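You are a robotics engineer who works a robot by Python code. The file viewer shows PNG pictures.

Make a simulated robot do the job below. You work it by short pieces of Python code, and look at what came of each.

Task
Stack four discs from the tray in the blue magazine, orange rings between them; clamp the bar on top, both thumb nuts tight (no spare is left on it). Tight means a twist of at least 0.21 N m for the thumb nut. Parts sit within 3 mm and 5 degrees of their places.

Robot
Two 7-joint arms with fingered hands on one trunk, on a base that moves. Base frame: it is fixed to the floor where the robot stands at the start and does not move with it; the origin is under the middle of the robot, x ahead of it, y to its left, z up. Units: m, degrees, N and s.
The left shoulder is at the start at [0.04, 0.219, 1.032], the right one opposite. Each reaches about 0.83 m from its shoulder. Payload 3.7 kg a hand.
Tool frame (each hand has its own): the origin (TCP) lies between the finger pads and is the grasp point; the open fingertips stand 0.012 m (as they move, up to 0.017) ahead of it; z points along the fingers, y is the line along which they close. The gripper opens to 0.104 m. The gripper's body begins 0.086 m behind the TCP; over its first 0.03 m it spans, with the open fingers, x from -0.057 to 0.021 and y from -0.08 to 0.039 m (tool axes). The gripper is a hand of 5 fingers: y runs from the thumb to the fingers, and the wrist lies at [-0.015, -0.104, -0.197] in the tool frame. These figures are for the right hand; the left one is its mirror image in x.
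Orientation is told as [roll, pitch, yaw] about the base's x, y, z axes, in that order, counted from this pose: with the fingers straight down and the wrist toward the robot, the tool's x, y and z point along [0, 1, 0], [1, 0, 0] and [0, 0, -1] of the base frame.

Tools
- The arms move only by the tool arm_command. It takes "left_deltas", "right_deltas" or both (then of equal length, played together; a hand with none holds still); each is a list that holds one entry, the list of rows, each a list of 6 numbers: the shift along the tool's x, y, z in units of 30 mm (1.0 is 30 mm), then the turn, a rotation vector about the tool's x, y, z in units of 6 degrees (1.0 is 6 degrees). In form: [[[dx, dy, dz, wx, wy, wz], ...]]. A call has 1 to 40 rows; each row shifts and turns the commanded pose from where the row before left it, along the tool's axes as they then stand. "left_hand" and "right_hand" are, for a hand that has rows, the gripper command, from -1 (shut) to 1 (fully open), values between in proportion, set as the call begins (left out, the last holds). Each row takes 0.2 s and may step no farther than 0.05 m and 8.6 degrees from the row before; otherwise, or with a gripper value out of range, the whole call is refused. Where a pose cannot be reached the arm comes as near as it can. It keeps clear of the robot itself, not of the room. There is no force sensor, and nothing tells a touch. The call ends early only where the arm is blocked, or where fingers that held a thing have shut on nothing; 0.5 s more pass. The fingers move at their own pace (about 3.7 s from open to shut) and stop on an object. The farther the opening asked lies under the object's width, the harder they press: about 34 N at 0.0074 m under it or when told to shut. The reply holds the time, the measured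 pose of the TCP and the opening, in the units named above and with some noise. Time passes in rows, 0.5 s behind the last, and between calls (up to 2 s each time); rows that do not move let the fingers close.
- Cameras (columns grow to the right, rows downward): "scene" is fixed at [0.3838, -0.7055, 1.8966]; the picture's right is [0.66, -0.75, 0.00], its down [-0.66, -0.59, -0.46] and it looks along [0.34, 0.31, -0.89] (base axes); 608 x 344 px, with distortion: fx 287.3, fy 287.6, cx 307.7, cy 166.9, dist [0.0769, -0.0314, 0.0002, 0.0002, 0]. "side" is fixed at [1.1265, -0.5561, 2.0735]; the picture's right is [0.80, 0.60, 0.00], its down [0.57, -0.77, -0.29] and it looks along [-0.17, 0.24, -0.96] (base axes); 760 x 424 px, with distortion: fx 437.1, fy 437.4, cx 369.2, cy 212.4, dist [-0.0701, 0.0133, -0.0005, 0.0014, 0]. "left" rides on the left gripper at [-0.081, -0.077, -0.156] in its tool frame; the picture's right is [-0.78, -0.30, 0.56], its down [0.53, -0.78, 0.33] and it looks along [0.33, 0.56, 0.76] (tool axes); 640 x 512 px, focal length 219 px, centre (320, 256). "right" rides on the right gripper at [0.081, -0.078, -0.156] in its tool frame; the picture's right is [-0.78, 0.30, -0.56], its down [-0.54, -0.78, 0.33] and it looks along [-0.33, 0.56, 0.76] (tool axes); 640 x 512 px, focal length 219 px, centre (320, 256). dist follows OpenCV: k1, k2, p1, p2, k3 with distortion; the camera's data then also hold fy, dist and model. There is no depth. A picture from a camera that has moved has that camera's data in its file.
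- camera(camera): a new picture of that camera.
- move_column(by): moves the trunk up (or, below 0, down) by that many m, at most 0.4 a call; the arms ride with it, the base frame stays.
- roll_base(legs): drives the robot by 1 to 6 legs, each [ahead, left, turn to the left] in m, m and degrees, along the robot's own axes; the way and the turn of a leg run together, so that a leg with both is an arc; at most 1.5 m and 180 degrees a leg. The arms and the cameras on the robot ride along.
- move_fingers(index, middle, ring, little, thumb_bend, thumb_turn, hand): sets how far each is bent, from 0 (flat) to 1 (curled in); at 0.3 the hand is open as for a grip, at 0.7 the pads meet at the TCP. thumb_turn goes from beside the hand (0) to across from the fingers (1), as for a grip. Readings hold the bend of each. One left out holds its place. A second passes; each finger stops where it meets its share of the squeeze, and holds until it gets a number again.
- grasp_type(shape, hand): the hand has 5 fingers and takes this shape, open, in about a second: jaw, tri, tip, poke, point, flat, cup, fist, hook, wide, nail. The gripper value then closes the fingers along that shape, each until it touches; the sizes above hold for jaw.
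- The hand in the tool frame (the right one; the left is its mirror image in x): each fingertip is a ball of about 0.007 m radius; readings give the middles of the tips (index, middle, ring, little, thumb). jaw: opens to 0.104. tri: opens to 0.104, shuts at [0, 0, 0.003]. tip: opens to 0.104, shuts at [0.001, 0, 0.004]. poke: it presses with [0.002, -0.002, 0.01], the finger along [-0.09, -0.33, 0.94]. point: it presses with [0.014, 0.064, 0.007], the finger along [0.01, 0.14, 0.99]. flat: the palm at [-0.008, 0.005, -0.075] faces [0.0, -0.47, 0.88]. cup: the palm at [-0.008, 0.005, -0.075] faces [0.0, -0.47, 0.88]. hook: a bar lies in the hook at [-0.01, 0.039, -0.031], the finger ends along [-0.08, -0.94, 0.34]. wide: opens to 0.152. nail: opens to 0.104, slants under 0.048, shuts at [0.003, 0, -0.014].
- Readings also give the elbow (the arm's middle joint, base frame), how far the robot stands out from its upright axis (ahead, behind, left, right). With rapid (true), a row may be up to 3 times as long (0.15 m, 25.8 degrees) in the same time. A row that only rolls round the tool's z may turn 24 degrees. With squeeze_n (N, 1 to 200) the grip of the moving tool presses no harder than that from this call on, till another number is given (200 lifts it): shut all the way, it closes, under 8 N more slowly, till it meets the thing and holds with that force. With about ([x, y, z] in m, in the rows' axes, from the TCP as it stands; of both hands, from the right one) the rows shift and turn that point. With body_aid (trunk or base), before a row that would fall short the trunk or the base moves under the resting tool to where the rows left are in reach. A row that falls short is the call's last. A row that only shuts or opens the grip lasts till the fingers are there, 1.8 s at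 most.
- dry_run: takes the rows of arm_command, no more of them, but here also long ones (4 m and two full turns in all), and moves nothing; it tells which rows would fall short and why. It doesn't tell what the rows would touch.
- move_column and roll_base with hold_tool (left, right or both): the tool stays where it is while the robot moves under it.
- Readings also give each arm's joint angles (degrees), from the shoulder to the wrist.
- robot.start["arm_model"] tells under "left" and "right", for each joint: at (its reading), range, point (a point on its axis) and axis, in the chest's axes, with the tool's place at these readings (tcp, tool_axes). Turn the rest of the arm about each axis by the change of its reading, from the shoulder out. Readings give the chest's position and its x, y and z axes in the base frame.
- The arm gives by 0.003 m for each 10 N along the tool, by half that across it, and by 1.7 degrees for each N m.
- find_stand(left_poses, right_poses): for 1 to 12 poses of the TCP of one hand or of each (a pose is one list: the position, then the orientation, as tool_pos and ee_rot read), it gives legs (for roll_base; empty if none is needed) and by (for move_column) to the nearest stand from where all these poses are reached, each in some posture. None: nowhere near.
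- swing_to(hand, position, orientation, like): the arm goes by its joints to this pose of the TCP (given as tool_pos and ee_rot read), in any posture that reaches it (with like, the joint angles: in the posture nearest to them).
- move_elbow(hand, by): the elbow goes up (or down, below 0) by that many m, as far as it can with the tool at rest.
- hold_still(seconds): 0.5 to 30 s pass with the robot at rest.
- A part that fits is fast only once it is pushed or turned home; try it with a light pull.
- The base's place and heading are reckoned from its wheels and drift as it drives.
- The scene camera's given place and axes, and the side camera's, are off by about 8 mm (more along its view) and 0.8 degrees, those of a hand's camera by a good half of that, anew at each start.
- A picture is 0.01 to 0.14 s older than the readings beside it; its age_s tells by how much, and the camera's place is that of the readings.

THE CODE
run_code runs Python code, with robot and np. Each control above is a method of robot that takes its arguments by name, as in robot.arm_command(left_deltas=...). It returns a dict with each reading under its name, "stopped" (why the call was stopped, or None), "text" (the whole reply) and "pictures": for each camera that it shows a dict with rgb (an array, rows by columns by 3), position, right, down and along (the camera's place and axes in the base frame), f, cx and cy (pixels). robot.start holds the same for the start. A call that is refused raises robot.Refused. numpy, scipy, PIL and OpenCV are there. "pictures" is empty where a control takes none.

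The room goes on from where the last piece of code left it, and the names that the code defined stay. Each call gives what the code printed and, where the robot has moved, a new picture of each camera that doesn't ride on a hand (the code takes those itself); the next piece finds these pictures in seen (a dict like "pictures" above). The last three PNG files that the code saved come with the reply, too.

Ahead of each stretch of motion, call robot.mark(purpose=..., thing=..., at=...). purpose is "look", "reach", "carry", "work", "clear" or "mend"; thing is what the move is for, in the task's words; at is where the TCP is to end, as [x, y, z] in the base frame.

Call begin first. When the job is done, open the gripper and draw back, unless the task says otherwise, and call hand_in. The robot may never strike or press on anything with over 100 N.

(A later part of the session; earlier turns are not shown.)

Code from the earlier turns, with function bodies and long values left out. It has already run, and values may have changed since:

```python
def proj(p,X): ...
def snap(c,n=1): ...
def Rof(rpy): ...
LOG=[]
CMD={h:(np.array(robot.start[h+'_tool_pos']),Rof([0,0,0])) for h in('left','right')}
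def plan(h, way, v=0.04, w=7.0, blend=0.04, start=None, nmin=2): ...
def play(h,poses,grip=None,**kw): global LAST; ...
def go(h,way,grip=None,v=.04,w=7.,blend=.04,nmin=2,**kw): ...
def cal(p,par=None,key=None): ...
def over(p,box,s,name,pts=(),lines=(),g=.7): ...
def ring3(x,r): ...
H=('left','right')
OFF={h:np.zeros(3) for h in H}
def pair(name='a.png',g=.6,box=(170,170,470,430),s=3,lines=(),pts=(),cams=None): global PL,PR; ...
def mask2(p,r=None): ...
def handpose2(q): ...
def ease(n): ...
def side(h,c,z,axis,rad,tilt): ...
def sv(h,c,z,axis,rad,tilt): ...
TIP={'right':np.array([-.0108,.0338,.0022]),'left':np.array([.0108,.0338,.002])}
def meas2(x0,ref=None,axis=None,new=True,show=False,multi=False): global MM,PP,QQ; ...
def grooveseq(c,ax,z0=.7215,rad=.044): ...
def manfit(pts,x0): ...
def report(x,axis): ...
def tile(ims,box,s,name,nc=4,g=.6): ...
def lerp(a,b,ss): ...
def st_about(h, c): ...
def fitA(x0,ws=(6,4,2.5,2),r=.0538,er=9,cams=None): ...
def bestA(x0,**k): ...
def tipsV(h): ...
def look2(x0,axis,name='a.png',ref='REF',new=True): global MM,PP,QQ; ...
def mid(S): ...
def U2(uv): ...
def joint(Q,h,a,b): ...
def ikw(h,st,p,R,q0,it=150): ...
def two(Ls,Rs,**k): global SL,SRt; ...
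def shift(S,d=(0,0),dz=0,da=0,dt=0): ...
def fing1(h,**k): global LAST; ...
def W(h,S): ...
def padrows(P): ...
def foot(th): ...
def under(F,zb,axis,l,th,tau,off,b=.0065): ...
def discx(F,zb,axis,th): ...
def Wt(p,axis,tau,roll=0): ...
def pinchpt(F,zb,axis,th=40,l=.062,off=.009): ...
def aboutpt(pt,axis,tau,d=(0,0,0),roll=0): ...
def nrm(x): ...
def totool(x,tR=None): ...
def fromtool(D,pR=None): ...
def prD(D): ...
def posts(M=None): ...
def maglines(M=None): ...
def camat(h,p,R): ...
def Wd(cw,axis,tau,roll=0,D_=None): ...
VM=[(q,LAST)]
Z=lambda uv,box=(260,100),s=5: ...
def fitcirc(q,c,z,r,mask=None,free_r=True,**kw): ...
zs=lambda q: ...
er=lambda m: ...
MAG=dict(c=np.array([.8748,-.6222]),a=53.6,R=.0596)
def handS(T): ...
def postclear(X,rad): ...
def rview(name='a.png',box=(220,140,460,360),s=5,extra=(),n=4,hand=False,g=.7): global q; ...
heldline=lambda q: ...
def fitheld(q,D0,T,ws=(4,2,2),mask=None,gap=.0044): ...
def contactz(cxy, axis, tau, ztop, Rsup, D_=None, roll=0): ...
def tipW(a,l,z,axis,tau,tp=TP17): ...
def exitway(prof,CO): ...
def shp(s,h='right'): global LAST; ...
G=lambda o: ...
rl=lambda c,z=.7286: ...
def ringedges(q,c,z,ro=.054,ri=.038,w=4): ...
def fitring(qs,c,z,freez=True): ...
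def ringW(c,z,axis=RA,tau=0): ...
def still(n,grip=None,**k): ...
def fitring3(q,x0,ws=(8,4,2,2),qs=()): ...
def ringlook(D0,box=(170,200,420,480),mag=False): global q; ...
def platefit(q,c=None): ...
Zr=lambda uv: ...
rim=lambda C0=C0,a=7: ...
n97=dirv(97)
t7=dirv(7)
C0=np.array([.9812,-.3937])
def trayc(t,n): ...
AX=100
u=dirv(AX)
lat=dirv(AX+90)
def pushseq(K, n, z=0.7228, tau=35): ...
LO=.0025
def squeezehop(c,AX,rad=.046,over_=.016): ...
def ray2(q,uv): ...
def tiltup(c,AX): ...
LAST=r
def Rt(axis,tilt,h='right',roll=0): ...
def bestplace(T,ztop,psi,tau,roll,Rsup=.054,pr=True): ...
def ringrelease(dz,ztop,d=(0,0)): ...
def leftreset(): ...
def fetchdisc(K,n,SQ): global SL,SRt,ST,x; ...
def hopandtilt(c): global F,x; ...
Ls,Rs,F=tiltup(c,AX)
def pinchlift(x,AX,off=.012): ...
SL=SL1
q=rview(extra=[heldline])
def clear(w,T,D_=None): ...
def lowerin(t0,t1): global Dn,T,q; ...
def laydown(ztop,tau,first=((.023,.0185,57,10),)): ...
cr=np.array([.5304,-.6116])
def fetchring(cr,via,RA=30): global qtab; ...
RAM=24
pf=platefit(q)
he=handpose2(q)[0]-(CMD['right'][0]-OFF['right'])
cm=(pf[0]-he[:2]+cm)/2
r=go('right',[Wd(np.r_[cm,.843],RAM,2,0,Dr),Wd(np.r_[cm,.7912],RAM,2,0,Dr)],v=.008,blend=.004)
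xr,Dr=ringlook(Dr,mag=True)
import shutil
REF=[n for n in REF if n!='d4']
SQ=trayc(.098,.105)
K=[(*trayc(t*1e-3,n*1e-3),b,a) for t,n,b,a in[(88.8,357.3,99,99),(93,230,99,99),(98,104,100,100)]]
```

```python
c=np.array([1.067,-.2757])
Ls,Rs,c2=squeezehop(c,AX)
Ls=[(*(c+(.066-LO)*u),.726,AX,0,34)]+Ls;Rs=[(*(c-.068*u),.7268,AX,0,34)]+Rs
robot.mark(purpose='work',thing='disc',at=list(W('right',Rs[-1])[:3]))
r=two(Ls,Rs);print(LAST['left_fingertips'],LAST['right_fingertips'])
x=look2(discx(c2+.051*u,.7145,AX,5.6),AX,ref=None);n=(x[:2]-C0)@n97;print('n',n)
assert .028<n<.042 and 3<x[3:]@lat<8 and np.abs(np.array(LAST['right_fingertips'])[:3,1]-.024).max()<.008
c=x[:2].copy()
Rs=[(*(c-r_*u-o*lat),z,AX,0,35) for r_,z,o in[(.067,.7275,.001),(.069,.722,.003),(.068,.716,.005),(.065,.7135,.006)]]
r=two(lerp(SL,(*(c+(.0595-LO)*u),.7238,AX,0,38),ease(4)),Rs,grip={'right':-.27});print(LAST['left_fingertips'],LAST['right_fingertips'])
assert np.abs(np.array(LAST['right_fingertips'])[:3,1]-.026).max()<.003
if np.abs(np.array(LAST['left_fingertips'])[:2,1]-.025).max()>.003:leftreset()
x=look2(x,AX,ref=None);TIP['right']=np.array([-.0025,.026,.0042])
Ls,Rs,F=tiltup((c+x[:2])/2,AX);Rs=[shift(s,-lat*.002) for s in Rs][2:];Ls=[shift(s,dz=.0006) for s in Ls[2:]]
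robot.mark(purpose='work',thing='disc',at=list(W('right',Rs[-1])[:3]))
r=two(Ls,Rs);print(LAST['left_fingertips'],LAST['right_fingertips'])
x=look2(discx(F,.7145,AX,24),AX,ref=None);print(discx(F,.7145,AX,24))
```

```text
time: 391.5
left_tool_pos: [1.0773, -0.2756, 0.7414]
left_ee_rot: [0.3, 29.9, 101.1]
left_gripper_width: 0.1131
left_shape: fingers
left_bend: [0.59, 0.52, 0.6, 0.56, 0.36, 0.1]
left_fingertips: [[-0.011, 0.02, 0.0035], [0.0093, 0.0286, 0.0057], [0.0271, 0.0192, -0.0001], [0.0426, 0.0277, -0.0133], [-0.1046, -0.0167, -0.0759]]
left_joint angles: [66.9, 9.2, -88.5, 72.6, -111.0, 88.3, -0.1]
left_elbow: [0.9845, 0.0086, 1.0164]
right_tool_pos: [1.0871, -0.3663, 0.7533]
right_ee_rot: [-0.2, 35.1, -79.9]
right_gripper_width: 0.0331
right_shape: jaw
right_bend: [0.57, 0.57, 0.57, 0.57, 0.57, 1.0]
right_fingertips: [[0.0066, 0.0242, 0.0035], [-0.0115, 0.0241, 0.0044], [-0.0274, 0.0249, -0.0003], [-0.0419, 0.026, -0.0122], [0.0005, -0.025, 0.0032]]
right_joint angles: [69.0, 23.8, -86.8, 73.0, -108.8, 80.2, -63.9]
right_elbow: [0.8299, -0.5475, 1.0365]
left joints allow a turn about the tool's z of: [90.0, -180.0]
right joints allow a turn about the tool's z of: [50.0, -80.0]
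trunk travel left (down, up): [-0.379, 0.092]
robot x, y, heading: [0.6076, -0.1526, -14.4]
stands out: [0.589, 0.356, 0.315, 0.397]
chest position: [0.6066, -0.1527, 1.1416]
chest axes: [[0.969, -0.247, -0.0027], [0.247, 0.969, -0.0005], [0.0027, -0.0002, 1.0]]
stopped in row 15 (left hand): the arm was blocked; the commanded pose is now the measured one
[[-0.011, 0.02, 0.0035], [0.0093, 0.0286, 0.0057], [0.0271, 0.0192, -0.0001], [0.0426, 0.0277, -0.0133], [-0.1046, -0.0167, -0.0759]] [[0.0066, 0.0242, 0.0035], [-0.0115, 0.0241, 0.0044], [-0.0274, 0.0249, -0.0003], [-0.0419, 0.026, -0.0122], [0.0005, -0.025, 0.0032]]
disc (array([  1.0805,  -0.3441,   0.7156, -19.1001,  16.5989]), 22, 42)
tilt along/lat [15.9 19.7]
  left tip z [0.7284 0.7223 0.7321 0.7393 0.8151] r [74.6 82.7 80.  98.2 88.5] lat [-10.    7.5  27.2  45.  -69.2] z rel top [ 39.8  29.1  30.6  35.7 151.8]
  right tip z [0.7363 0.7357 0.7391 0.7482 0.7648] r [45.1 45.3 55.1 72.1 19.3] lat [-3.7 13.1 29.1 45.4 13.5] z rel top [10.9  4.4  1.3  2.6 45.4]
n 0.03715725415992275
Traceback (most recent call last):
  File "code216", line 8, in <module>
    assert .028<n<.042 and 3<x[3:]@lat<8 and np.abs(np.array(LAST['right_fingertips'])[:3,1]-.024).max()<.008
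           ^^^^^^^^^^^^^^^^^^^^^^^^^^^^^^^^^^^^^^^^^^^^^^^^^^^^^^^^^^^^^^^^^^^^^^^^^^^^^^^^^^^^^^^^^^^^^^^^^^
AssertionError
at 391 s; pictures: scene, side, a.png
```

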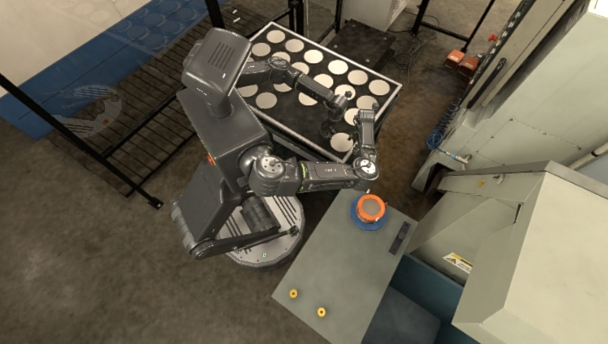

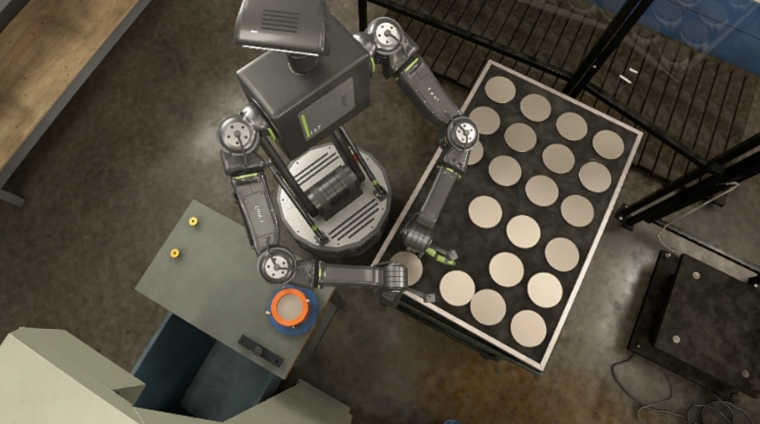

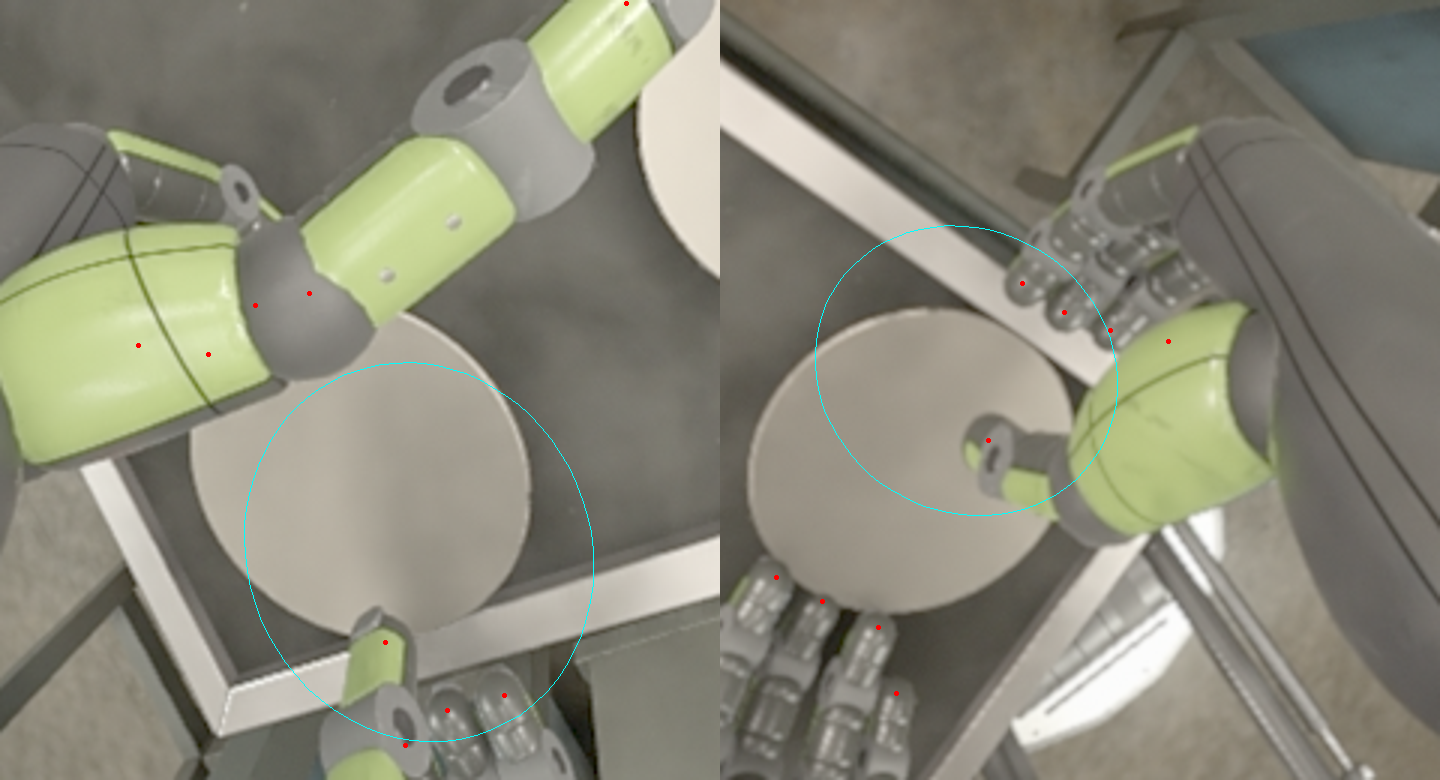

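```python
import inspect
PP={h:snap(h,2) for h in H};MM={h:mask2(PP[h]) for h in H};QQ={h:cal(PP[h]) for h in H}
xx=np.r_[1.074,-.313,.7243,0,0]
pair('a.png',g=.5,box=(180,140,500,460),s=3,cams=[QQ[h] for h in H],lines=[ring3(xx,.054)]+rim(C0),pts=[tipsV(h) for h in H])
sdq=cal(snap('side',4));uv=proj(sdq,np.array([1.07,-.31,.72]));print(uv)
bx=(int(uv[0])-90,max(0,int(uv[1])-80),int(uv[0])+90,int(uv[1])+70)
over(sdq,bx,6,'b.png',lines=[ring3(xx,.054)]+rim(C0))
print('plate',fitcirc(sdq,MAG['c'],.7326,.078,None,sign=-1,chan=[-1,0,1]))
for h in H:print(fitcirc(QQ[h],xx[:2],.7243,.054,MM[h],sign=-1))
```

```text
[404.9687 266.7942]
plate (array([ 0.8727, -0.6201]), np.float64(0.07920947273636358), 65, 107)
(array([ 1.0723, -0.3156]), np.float64(0.054019560080427347), 63, 64)
(array([ 1.0725, -0.3148]), np.float64(0.05479353900782776), 68, 78)
at 391 s; pictures: a.png, b.png
```

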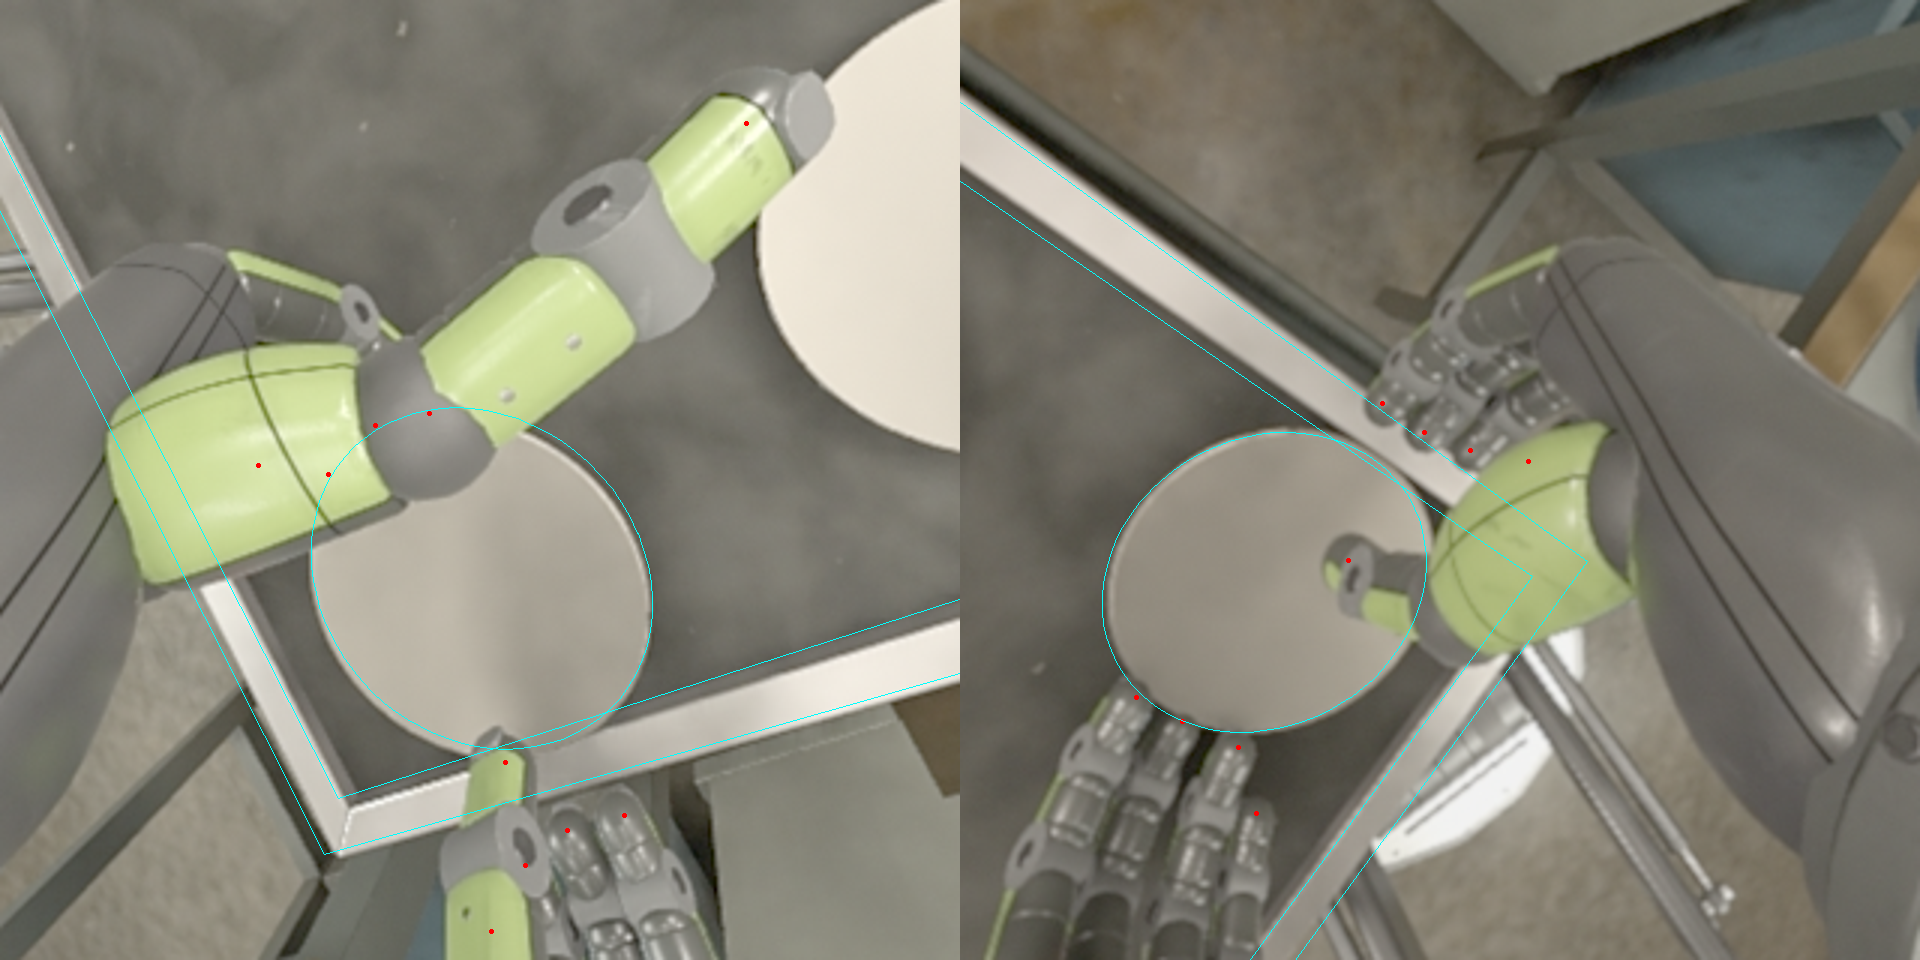

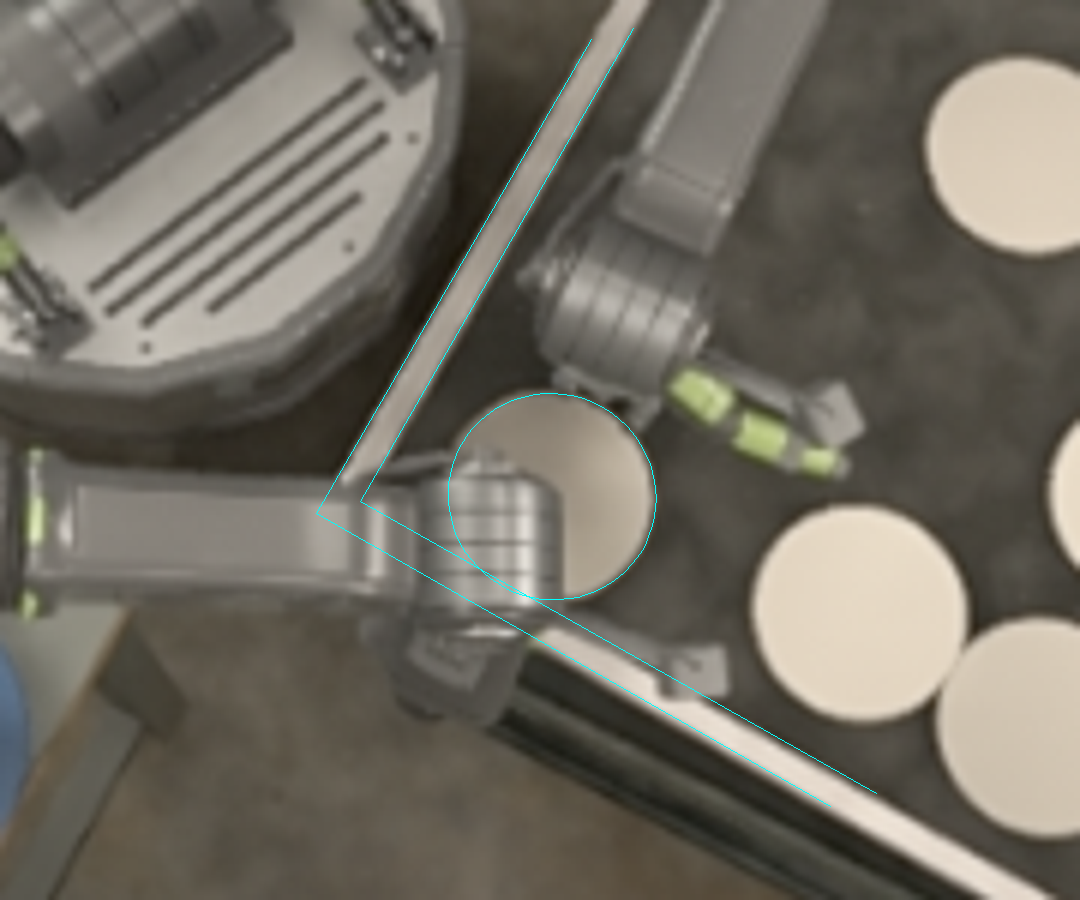

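```python
cN=np.array([1.0724,-.3152]);cT=cN+.031*u
SL=(*(cT+(.068-LO)*u),.727,AX,0,34)
robot.mark(purpose='mend',thing='disc',at=list(W('left',SL)[:3]))
r=go('left',[W('left',SL)],v=.012,w=3,nmin=5)
leftreset();print(LAST['text'])
snap('left',1);PP={h:snap(h,3) for h in H};MM={h:mask2(PP[h]) for h in H};QQ={h:cal(PP[h]) for h in H}
for h in H:print(fitcirc(QQ[h],cN,.7243,.054,MM[h],sign=-1))
pair('a.png',g=.5,box=(180,140,500,460),s=3,cams=[QQ[h] for h in H],lines=[ring3(np.r_[cN,.7243,0,0],.054)]+rim(C0),pts=[tipsV(h) for h in H])
sdq=cal(snap('side',4));over(sdq,bx,6,'b.png',lines=rim(C0))
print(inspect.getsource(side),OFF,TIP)
```

```text
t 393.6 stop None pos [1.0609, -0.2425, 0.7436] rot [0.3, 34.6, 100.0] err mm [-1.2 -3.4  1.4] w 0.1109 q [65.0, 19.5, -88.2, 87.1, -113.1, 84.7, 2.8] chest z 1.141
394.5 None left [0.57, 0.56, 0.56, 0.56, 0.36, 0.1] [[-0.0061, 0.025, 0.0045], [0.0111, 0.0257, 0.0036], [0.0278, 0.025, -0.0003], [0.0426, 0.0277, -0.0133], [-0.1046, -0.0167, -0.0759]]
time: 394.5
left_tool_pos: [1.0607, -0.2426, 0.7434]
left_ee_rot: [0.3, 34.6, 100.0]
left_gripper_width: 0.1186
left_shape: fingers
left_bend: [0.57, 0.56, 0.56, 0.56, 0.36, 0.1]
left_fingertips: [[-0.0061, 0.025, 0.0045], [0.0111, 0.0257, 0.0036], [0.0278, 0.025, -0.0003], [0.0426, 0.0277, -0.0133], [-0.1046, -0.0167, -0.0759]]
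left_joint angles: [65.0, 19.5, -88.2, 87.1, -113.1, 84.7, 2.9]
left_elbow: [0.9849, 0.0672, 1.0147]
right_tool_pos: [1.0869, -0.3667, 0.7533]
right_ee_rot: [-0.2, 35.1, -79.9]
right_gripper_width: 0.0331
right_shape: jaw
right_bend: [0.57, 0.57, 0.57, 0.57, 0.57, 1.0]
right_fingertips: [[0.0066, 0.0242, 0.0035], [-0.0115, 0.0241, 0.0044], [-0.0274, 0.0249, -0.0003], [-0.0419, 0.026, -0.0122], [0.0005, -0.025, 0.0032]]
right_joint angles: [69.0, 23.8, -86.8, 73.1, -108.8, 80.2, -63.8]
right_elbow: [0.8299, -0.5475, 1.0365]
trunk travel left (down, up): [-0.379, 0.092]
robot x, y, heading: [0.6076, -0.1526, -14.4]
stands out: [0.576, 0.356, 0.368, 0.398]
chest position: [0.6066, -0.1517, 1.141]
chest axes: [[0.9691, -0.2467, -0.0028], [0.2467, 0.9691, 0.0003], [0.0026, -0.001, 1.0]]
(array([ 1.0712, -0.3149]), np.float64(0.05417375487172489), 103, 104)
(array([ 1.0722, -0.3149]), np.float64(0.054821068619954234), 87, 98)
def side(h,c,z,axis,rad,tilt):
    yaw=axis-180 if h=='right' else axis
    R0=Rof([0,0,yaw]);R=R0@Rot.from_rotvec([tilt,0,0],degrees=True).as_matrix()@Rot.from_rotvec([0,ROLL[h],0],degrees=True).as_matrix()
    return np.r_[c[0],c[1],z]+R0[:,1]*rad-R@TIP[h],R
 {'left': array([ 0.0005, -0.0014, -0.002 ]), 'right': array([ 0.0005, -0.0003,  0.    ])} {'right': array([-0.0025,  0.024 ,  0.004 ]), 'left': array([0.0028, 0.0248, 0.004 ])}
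at 395 s; pictures: scene, side, a.png, b.png
```

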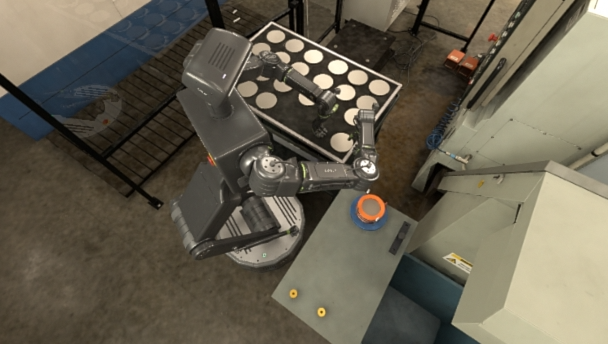

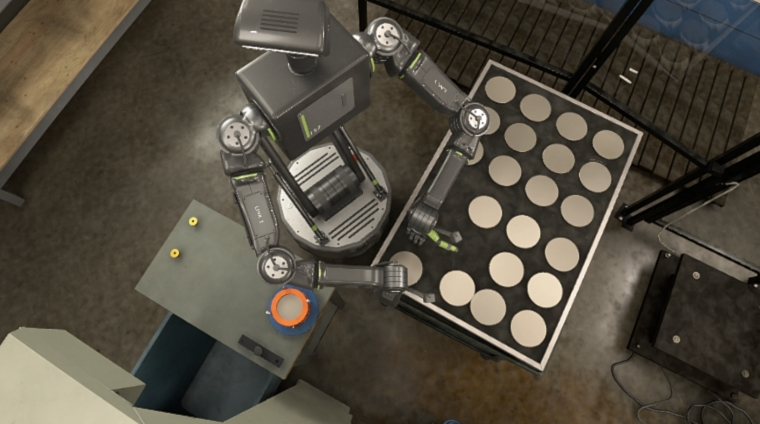

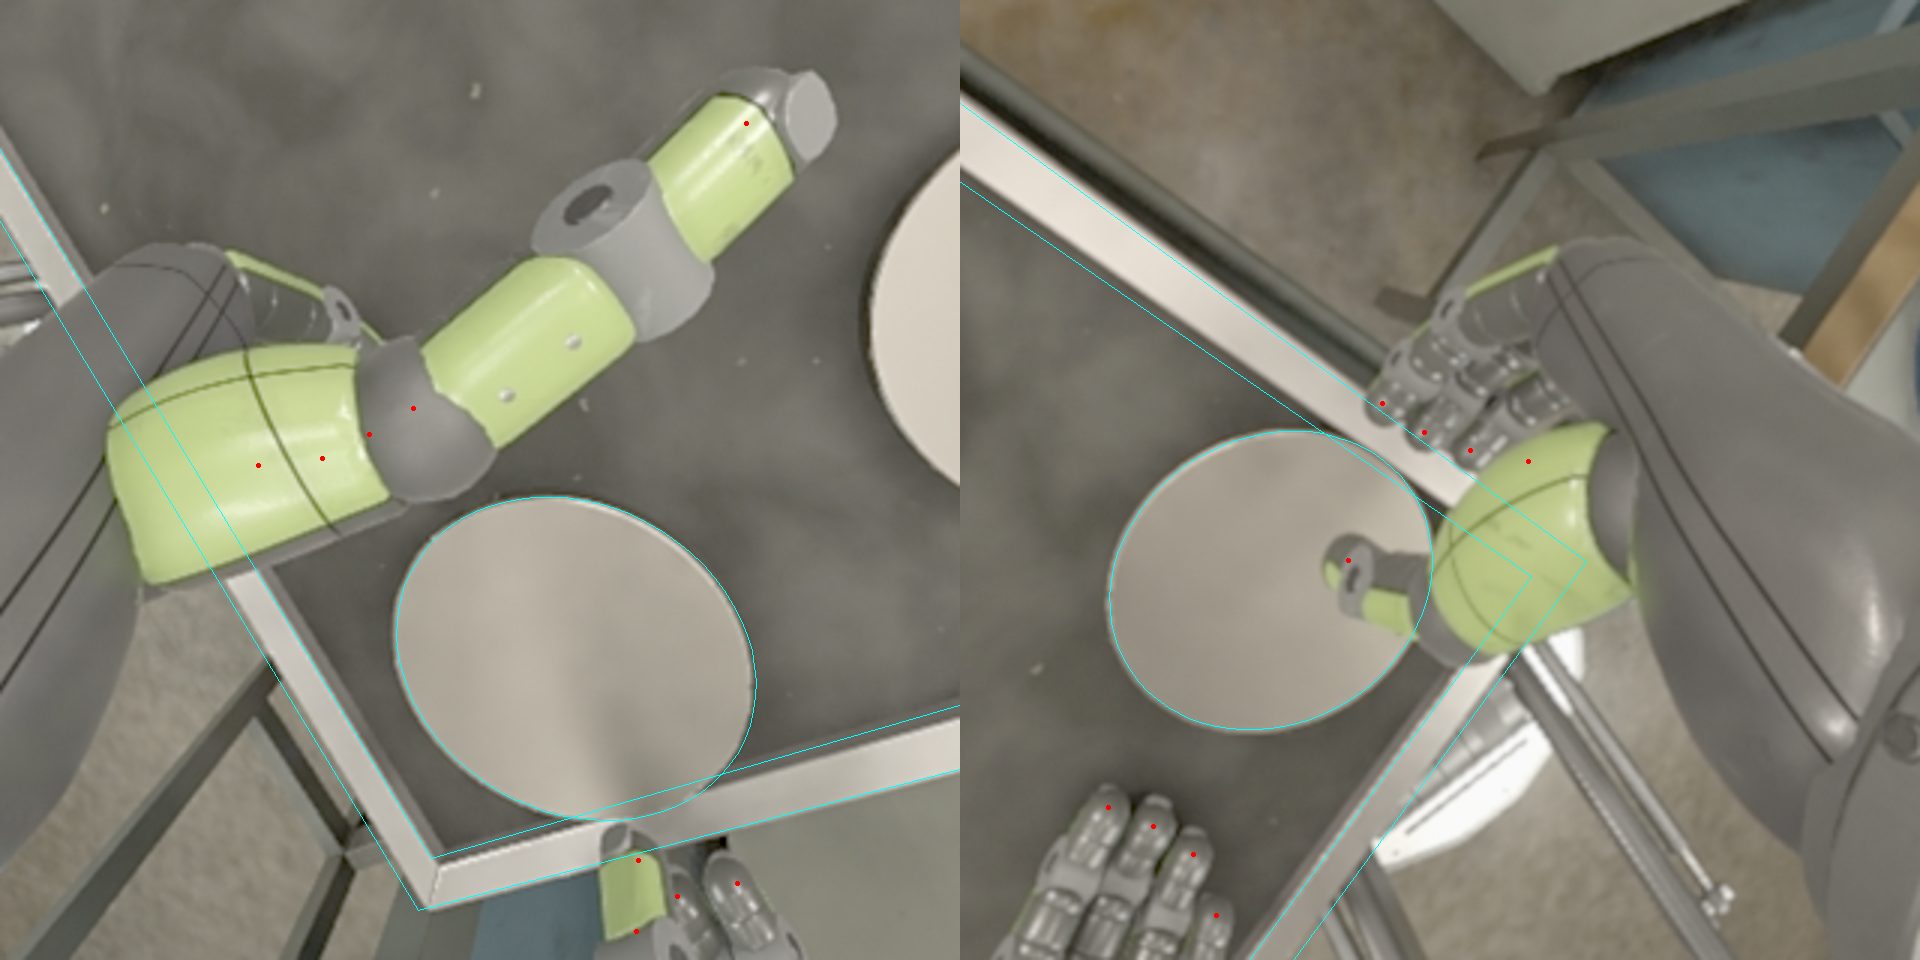

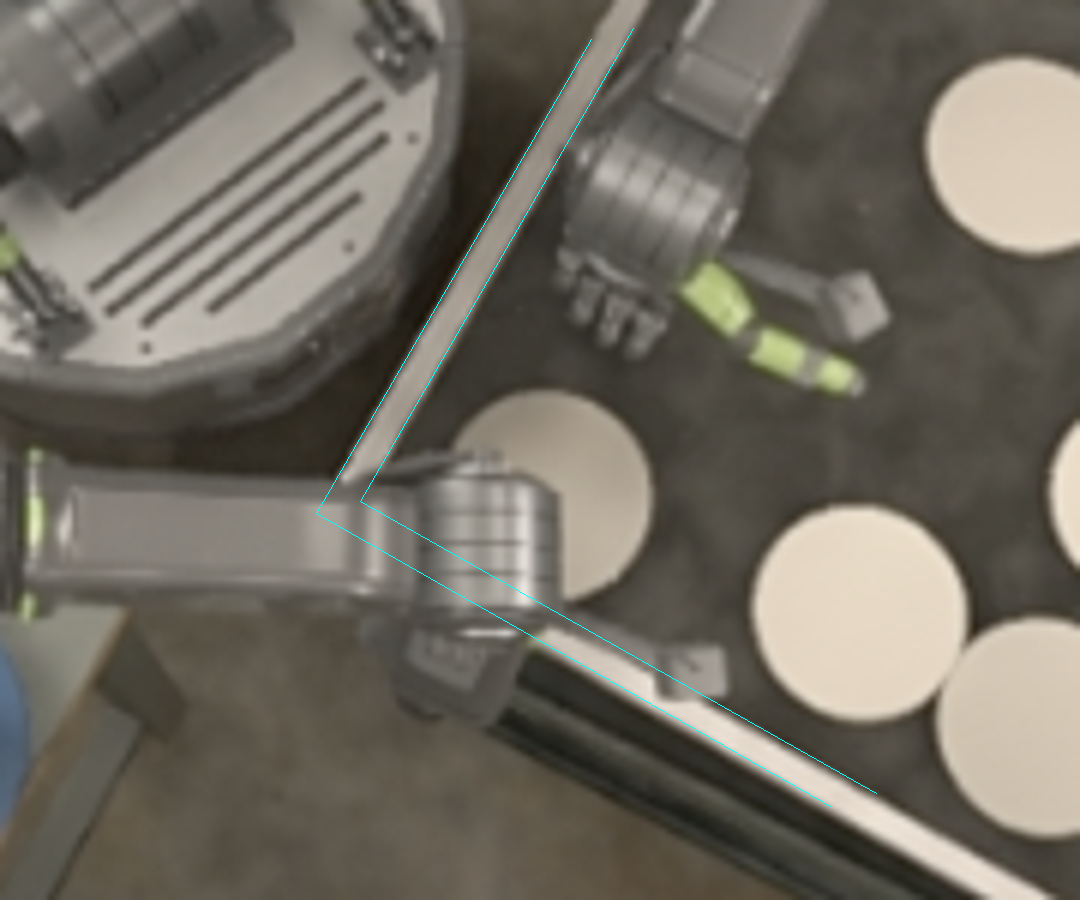

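```python
rs=[r_ for h in H for r_ in PP[h]['reads']]
for h in H:
    old=CMD[h];CMD[h]=(np.mean([r_[h+'_tool_pos'] for r_ in rs],0),Rof(np.mean([r_[h+'_ee_rot'] for r_ in rs],0)));print(h,(CMD[h][0]-old[0])*1e3)
C0=C0-.0012*n97;cN=np.array([1.0717,-.3149]);print('n',(cN-C0)@n97)
for h in H:
    t,tR=handpose2(QQ[h]);print(h,t-CMD[h][0],(t+np.array(LAST[h+'_fingertips'])@tR.T)[:3])
Rs=[(*(cN-r_*u),z,AX,0,35) for r_,z in[(.068,.733),(.064,.7295),(.060,.7288),(.056,.7286),(.052,.7284),(.047,.7272),(.042,.725),(.037,.7232),(.032,.7225),(.029,.7222),(.028,.7222)]]
robot.mark(purpose='mend',thing='disc',at=list(W('right',Rs[-1])[:3]))
SRt=Rs[0];r=two([(*(cT+(.068-LO)*u),.726,AX,0,34)],Rs);print(r['right_fingertips'])
x=look2(np.r_[cT,.7243,0,0],AX,ref=None);print((x[:2]-C0)@t7,(x[:2]-C0)@n97)
for h in H:print(fitcirc(QQ[h],x[:2],.7243,.054,MM[h],sign=-1))
```

```text
Traceback (most recent call last):
  File "code222", line 3, in <module>
    old=CMD[h];CMD[h]=(np.mean([r_[h+'_tool_pos'] for r_ in rs],0),Rof(np.mean([r_[h+'_ee_rot'] for r_ in rs],0)));print(h,(CMD[h][0]-old[0])*1e3)
                                ~~^^^^^^^^^^^^^^^
KeyError: 'left_tool_pos'
at 395 s; pictures: none, as the robot has not moved
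```

```python
print(rs[0].keys())
rs=LOG[-2:]
for h in H:
    old=CMD[h];CMD[h]=(np.mean([r_[h+'_tool_pos'] for r_ in rs],0),Rof(np.mean([r_[h+'_ee_rot'] for r_ in rs],0)));print(h,(CMD[h][0]-old[0])*1e3)
C0=C0-.0012*n97;cN=np.array([1.0717,-.3149]);print('n',(cN-C0)@n97)
for h in H:
    t,tR=handpose2(QQ[h]);print(h,t-CMD[h][0],(t+np.array(LAST[h+'_fingertips'])@tR.T)[:3])
Rs=[(*(cN-r_*u),z,AX,0,35) for r_,z in[(.068,.733),(.064,.7295),(.060,.7288),(.056,.7286),(.052,.7284),(.047,.7272),(.042,.725),(.037,.7232),(.032,.7225),(.029,.7222),(.028,.7222)]]
robot.mark(purpose='mend',thing='disc',at=list(W('right',Rs[-1])[:3]))
SRt=Rs[0];r=two([(*(cT+(.068-LO)*u),.726,AX,0,34)],Rs);print(r['right_fingertips'])
x=look2(np.r_[cT,.7243,0,0],AX,ref=None);print((x[:2]-C0)@t7,(x[:2]-C0)@n97)
for h in H:print(fitcirc(QQ[h],x[:2],.7243,.054,MM[h],sign=-1))
```

```text
dict_keys(['stopped', 'text', 'taken'])
left [-1.2822 -3.4252  1.3159]
right [-0.2  -0.35  0.  ]
n 0.06838346117117029
left [ 0.0001 -0.0007 -0.0002] [[ 1.0638 -0.2245  0.7254]
 [ 1.0467 -0.2264  0.7258]
 [ 1.0299 -0.2276  0.7295]]
right [-0.0001  0.0003 -0.0002] [[ 1.0964 -0.3827  0.7363]
 [ 1.0785 -0.3853  0.7356]
 [ 1.0635 -0.3914  0.739 ]]
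t 397.1 stop None chest z 1.1409 base [0.6076, -0.1525, -14.4]
  left [ 1.0616 -0.24    0.7403] [-0.1, 34.3, 99.8] err [-0.5 -0.9 -0.9] q [  65.   20.  -88.   87. -114.   85.    3.] tips [-0.0061  0.025   0.0045] [0.0111 0.0257 0.0036] w [ 1.0645 -0.2211  0.7225  1.0474 -0.223   0.7228]
  right [ 1.0769 -0.3265  0.7406] [0.1, 34.3, -79.9] err [ 0.4 -1.3  1.4] q [  68.   20.  -88.   75. -111.   80.  -57.] tips [0.0066 0.0242 0.0035] [-0.0108  0.0223  0.0039] w [ 1.0866 -0.3431  0.7241  1.0691 -0.3444  0.7248]
[[0.0066, 0.0242, 0.0035], [-0.0108, 0.0223, 0.0039], [-0.0274, 0.0249, -0.0003], [-0.0419, 0.026, -0.0122], [0.0005, -0.025, 0.0032]]
disc (array([ 1.0686, -0.2848,  0.7244,  1.2176,  1.6863]), 204, 219)
tilt along/lat [-1.5  1.4]
  left tip z [0.7222 0.7225 0.7261 0.7352 0.8122] r [ 63.1  64.4  70.6  85.9 128.4] lat [  -7.8    9.4   26.2   41.2 -103.9] z rel top [-3.7 -3.8 -0.7  7.8 88.5]
  right tip z [0.7235 0.7242 0.7262 0.7354 0.7515] r [61.9 60.5 69.5 82.7 20.3] lat [-7.3 10.1 26.7 41.4 -0.5] z rel top [ 0.8  1.1  2.8 11.8 27.6]
0.10005247107770605 0.09862545224968247
(array([ 1.0679, -0.2842]), np.float64(0.0540205742501345), 64, 64)
(array([ 1.0677, -0.2849]), np.float64(0.05488856582660531), 79, 82)
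at 397 s; pictures: scene, side, a.png
```

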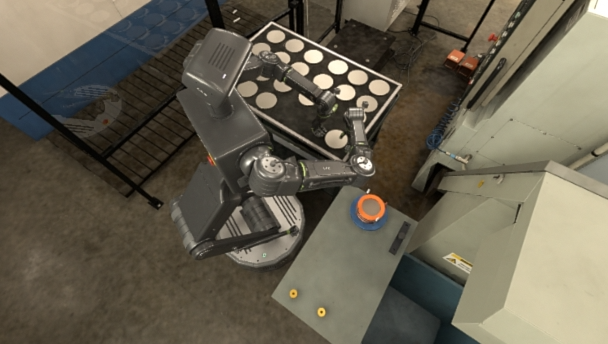

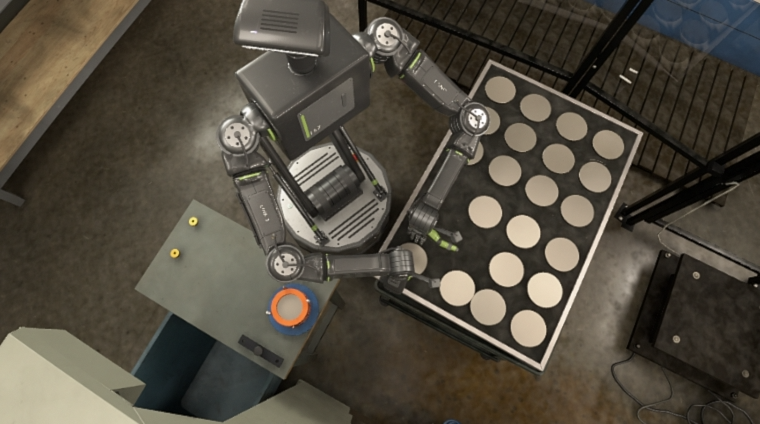

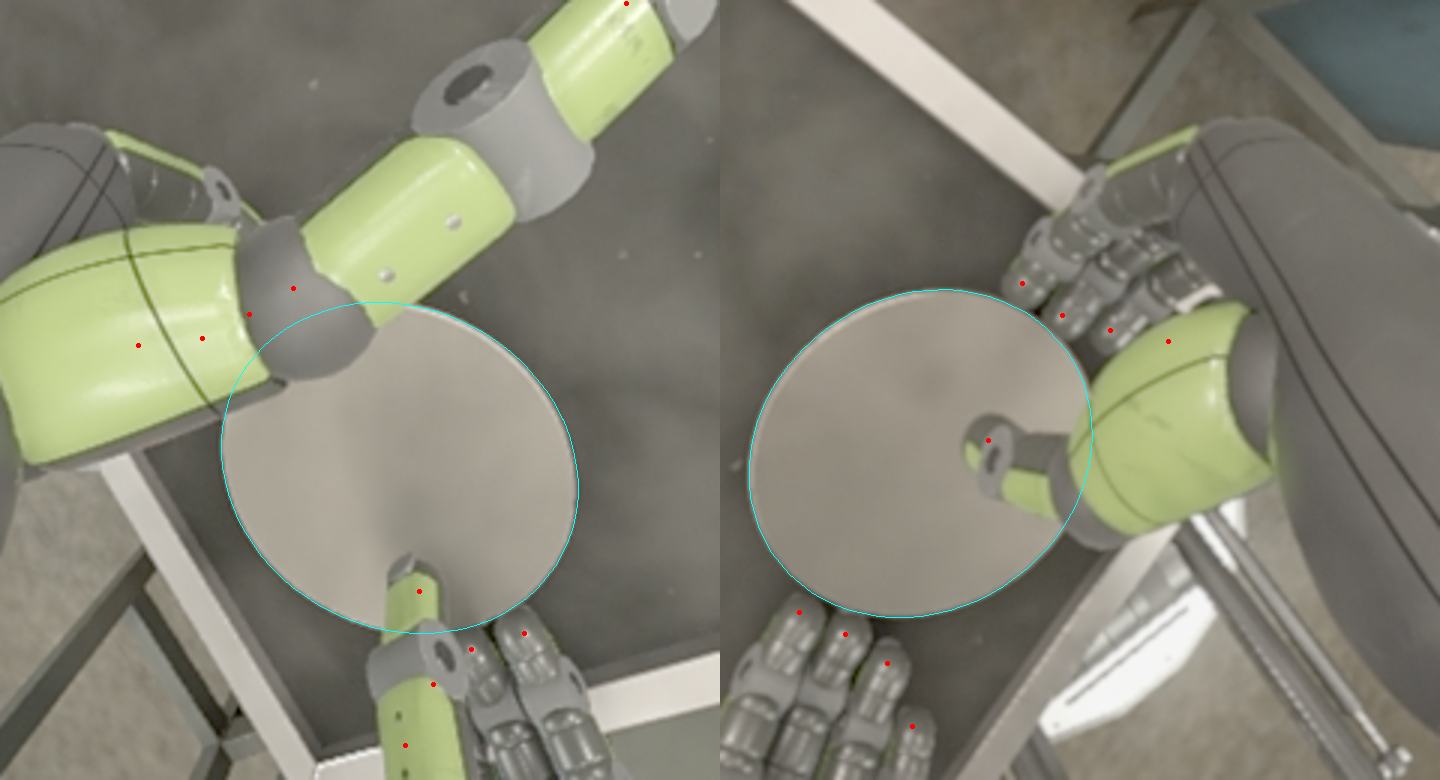

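```python
for i,r_ in enumerate(LOG):
    if 'right_tool_pos' not in r_ or r_['time']<150:continue
    p=np.array(r_['right_tool_pos'])
    if p[0]>1.0 and p[2]<.76:
        o=[]
        for h in H:
            T=np.array(r_[h+'_tool_pos'])+np.array(r_[h+'_fingertips'])@Rof(r_[h+'_ee_rot']).T
            o.append('%s n %s t %s z %s tilt %.1f y %s'%(h[0],np.round((T[:2,:2]-C0)@n97*1e3,1),np.round((T[:2,:2]-C0).mean(0)@t7*1e3),np.round(T[:2,2]*1e3,1),r_[h+'_ee_rot'][1],np.round(np.array(r_[h+'_fingertips'])[:3,1]*1e3,1)))
        print(i,r_['time'],r_['right_shape'],' | '.join(o))
```

```text
89 150.0 fingers l n [231.9 245.6] t 159.0 z [721. 720.] tilt 34.0 y [26.9 27.3 29.7] | r n [160.3 172.9] t 86.0 z [721.4 721.6] tilt 33.5 y [22.8 22.2 26.2]
90 151.7 fingers l n [241.3 253.7] t 165.0 z [730.3 731.5] tilt 35.0 y [26.2 25.9 28.8] | r n [147.1 162. ] t 72.0 z [732.6 736.6] tilt 35.0 y [28.1 23.5 26.9]
91 153.0 fingers l n [242.2 251.9] t 167.0 z [730.4 732.3] tilt 35.0 y [29.1 25.3 28.8] | r n [148.5 159.8] t 73.0 z [734.5 734. ] tilt 35.0 y [24.7 25.5 25.5]
92 153.9 fingers l n [242.3 252. ] t 167.0 z [730.3 732.2] tilt 35.0 y [29.1 25.3 28.8] | r n [146. 160.] t 72.0 z [731.8 734. ] tilt 35.0 y [29.  25.5 25.5]
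93 155.4 fingers l n [228.4 239.7] t 168.0 z [733.2 735.2] tilt 35.7 y [29.1 25.3 28.8] | r n [148.9 163.8] t 68.0 z [735.  737.3] tilt 35.5 y [29.  25.5 25.5]
94 156.6 fingers l n [230.6 242.3] t 170.0 z [731.  732.3] tilt 35.7 y [32.3 30.1 32.6] | r n [148.9 163.8] t 68.0 z [735.2 737.4] tilt 35.3 y [29.  25.5 25.5]
95 157.9 fingers l n [230.  242.3] t 170.0 z [731.1 732.3] tilt 35.7 y [31.2 30.1 32.6] | r n [148.4 162.8] t 65.0 z [733.9 733.5] tilt 35.3 y [30.9 30.2 31.7]
96 159.2 fingers l n [230.  242.3] t 170.0 z [731.1 732.3] tilt 35.7 y [31.2 30.1 32.6] | r n [148.4 162.8] t 65.0 z [733.9 733.5] tilt 35.3 y [30.9 30.2 31.7]
97 160.1 fingers l n [230.  242.2] t 170.0 z [731.1 732.3] tilt 35.7 y [31.2 30.1 32.6] | r n [148.4 162.8] t 65.0 z [733.9 733.5] tilt 35.3 y [30.9 30.2 31.7]
98 161.2 fingers l n [234.1 245.6] t 165.0 z [732.9 734. ] tilt 34.3 y [31.2 30.1 32.6] | r n [146.6 160.4] t 69.0 z [735.5 735. ] tilt 33.9 y [30.9 30.2 31.7]
99 162.2 fingers l n [233.7 245.3] t 165.0 z [732.9 734.1] tilt 34.3 y [31.2 30.1 32.6] | r n [146.8 160.6] t 69.0 z [735.3 734.9] tilt 34.2 y [30.9 30.2 31.7]
100 163.5 fingers l n [233.9 245.5] t 165.0 z [732.9 734. ] tilt 34.3 y [31.2 30.1 32.6] | r n [146.7 160.5] t 69.0 z [735.3 734.9] tilt 34.2 y [30.9 30.2 31.7]
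101 166.1 fingers l n [226.  239.3] t 159.0 z [722.4 721.5] tilt 33.2 y [28.4 29.9 33.9] | r n [157.7 171.7] t 86.0 z [723.3 726.2] tilt 33.3 y [27.5 24.  33.1]
110 180.8 fingers l n [221.  235.1] t 161.0 z [721.1 721.5] tilt 33.7 y [34.9 34.5 37.1] | r n [157.6 171.7] t 77.0 z [721.1 724.4] tilt 34.7 y [34.9 29.6 36.8]
111 182.5 fingers l n [221.  232.5] t 153.0 z [729.5 730.8] tilt 35.5 y [38.1 36.  34.6] | r n [162.4 176.3] t 82.0 z [735.9 735. ] tilt 35.8 y [31.  34.7 29.9]
120 194.3 fingers l n [209.6 209.2] t 148.0 z [721.  753.9] tilt 33.6 y [34.3 -6.1 33.2] | r n [150.6 179.6] t 86.0 z [721.  755.5] tilt 34.1 y [33.1 -8.  29.6]
121 196.6 fingers l n [210.5 209.3] t 143.0 z [727.2 764.3] tilt 37.5 y [38.6 -6.1 34.2] | r n [146.9 178.6] t 89.0 z [734.7 767.2] tilt 37.2 y [33.2 -7.  34. ]
122 199.7 fingers l n [206.4 207.6] t 145.0 z [732.  767.4] tilt 37.1 y [36.2 -6.1 37. ] | r n [152.3 177.7] t 83.0 z [733.  772.5] tilt 37.4 y [36.5 -6.8 35.5]
123 201.8 fingers l n [202.6 209.7] t 145.0 z [727.6 762.3] tilt 36.6 y [35.2 -6.1 29.4] | r n [151.1 178.7] t 84.0 z [734.3 765.6] tilt 37.1 y [34.8 -4.9 35.4]
124 203.2 fingers l n [196.2 206.1] t 149.0 z [722.9 757. ] tilt 37.7 y [34.7 -6.1 28.7] | r n [154.5 179.7] t 83.0 z [735.6 770.7] tilt 37.3 y [35.7 -5.7 35.4]
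125 204.8 fingers l n [194.2 206.5] t 142.0 z [722.2 755.4] tilt 37.8 y [34.7 -5.6 31.7] | r n [150.8 180.3] t 87.0 z [734.9 771.5] tilt 37.7 y [35.2 -5.8 37.2]
126 206.7 fingers l n [197.1 204.7] t 142.0 z [734.3 768.8] tilt 37.7 y [31.5 -7.8 33. ] | r n [155.8 182.5] t 88.0 z [734.8 769.7] tilt 37.8 y [34.  -8.1 32.4]
127 209.0 fingers l n [196.2 206.2] t 141.0 z [733.4 765.8] tilt 37.6 y [31.2 -5.7 32.6] | r n [153.8 181.2] t 86.0 z [732.7 767.4] tilt 37.5 y [35.1 -7.  30.5]
128 211.8 fingers l n [208.4 214.1] t 160.0 z [733.1 765.8] tilt 38.0 y [33.9 -5.5 22. ] | r n [145.1 167.8] t 71.0 z [733.2 766. ] tilt 38.2 y [30.2 -5.3 32.9]
129 213.2 fingers l n [204.9 219.2] t 164.0 z [737.3 736.8] tilt 38.0 y [25.2 24.4 25.8] | r n [145.2 168.2] t 70.0 z [733.  766.3] tilt 38.2 y [30.7 -5.3 32.7]
130 214.5 fingers l n [204.9 219.2] t 164.0 z [737.3 736.8] tilt 38.0 y [25.2 24.4 25.8] | r n [147.1 170. ] t 72.0 z [734.4 765.8] tilt 38.2 y [28.  -7.1 32. ]
131 218.2 fingers l n [236.1 243.5] t 94.0 z [742.1 741.2] tilt 44.8 y [21.6 25.2 25.8] | r n [125.  146.4] t 61.0 z [730.6 759.7] tilt 38.1 y [25.7 -4.8 28.9]
132 221.3 jaw l n [269.5 272.2] t 81.0 z [734.1 733.4] tilt 41.7 y [25.8 29.1 25.8] | r n [132.6 131.8] t 89.0 z [726.8 726.5] tilt 38.0 y [23.9 24.1 25.1]
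156 277.2 jaw l n [166.4 160. ] t 74.0 z [721.5 733.1] tilt 34.6 y [23.3 12.5 25. ] | r n [29.4 28.2] t 82.0 z [733.4 733.4] tilt 35.0 y [23.8 24.1 24.7]
157 278.3 jaw l n [172.  163.3] t 77.0 z [723.3 736.3] tilt 34.3 y [26.1 12.5 25. ] | r n [40.8 39.6] t 84.0 z [727.2 727.2] tilt 34.1 y [23.8 24.1 24.7]
158 279.6 jaw l n [171.5 170.5] t 77.0 z [724.3 724.9] tilt 34.3 y [25.2 24.9 25.8] | r n [40.4 39.2] t 84.0 z [727.1 727.1] tilt 34.1 y [23.8 24.1 24.7]
159 284.0 jaw l n [98.6 97.5] t 84.0 z [721.7 721.8] tilt 34.9 y [25.2 24.8 25.8] | r n [-27.3 -29.1] t 88.0 z [729.7 728.9] tilt 35.0 y [23.8 25.  24.7]
162 292.1 jaw l n [96.4 98.2] t 80.0 z [721.4 723.6] tilt 41.1 y [23.1 23.5 25.8] | r n [39.7 39.2] t 90.0 z [742.2 743.2] tilt 55.8 y [17.3 16.3 15.8]
181 335.6 jaw l n [171.2 172.4] t 103.0 z [722.6 722. ] tilt 34.0 y [24.4 26.5 25.8] | r n [32.1 31.3] t 111.0 z [731.4 731. ] tilt 34.1 y [23.9 24.  24.7]
182 339.5 jaw l n [102.3  96.5] t 111.0 z [721.2 719.6] tilt 34.7 y [25.1 21.8 25.8] | r n [-26.3 -23.4] t 118.0 z [732.4 737.8] tilt 35.0 y [23.2 17.1 24.7]
183 340.8 jaw l n [101.2  93.4] t 111.0 z [721.1 722.6] tilt 37.3 y [27.3 20.7 25.8] | r n [-27.8 -29.2] t 125.0 z [714.2 712.3] tilt 35.0 y [25.3 26.9 27.3]
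184 342.1 jaw l n [97.7 92.3] t 112.0 z [721.4 720.1] tilt 37.7 y [26.  23.2 25.8] | r n [-27.8 -29.2] t 125.0 z [714.5 712.6] tilt 35.0 y [25.3 26.9 27.3]
201 387.1 jaw l n [170.5 171.1] t 97.0 z [724.2 723.3] tilt 34.1 y [22.3 24.1 25.4] | r n [32.  31.7] t 103.0 z [731.3 730.6] tilt 34.6 y [24.2 24.1 24.9]
202 391.5 jaw l n [123. 128.] t 109.0 z [728.3 722.2] tilt 29.9 y [20.  28.6 19.2] | r n [-1.9 -2.3] t 107.0 z [736.5 735.9] tilt 35.1 y [24.2 24.1 24.9]
203 393.6 jaw l n [149.7 155.9] t 98.0 z [735.3 727.6] tilt 34.6 y [11.  21.3 19.2] | r n [-2.2 -2.6] t 107.0 z [736.5 735.9] tilt 35.1 y [24.2 24.1 24.9]
204 394.5 jaw l n [159.8 160. ] t 94.0 z [725.5 725.9] tilt 34.6 y [25.  25.7 25. ] | r n [-2.3 -2.7] t 107.0 z [736.5 735.9] tilt 35.1 y [24.2 24.1 24.9]
205 397.1 jaw l n [162.4 162.6] t 95.0 z [722.5 722.8] tilt 34.3 y [25.  25.7 25. ] | r n [38.6 39.5] t 102.0 z [724.1 724.8] tilt 34.3 y [24.2 22.3 24.9]
at 397 s; pictures: none, as the robot has not moved
```

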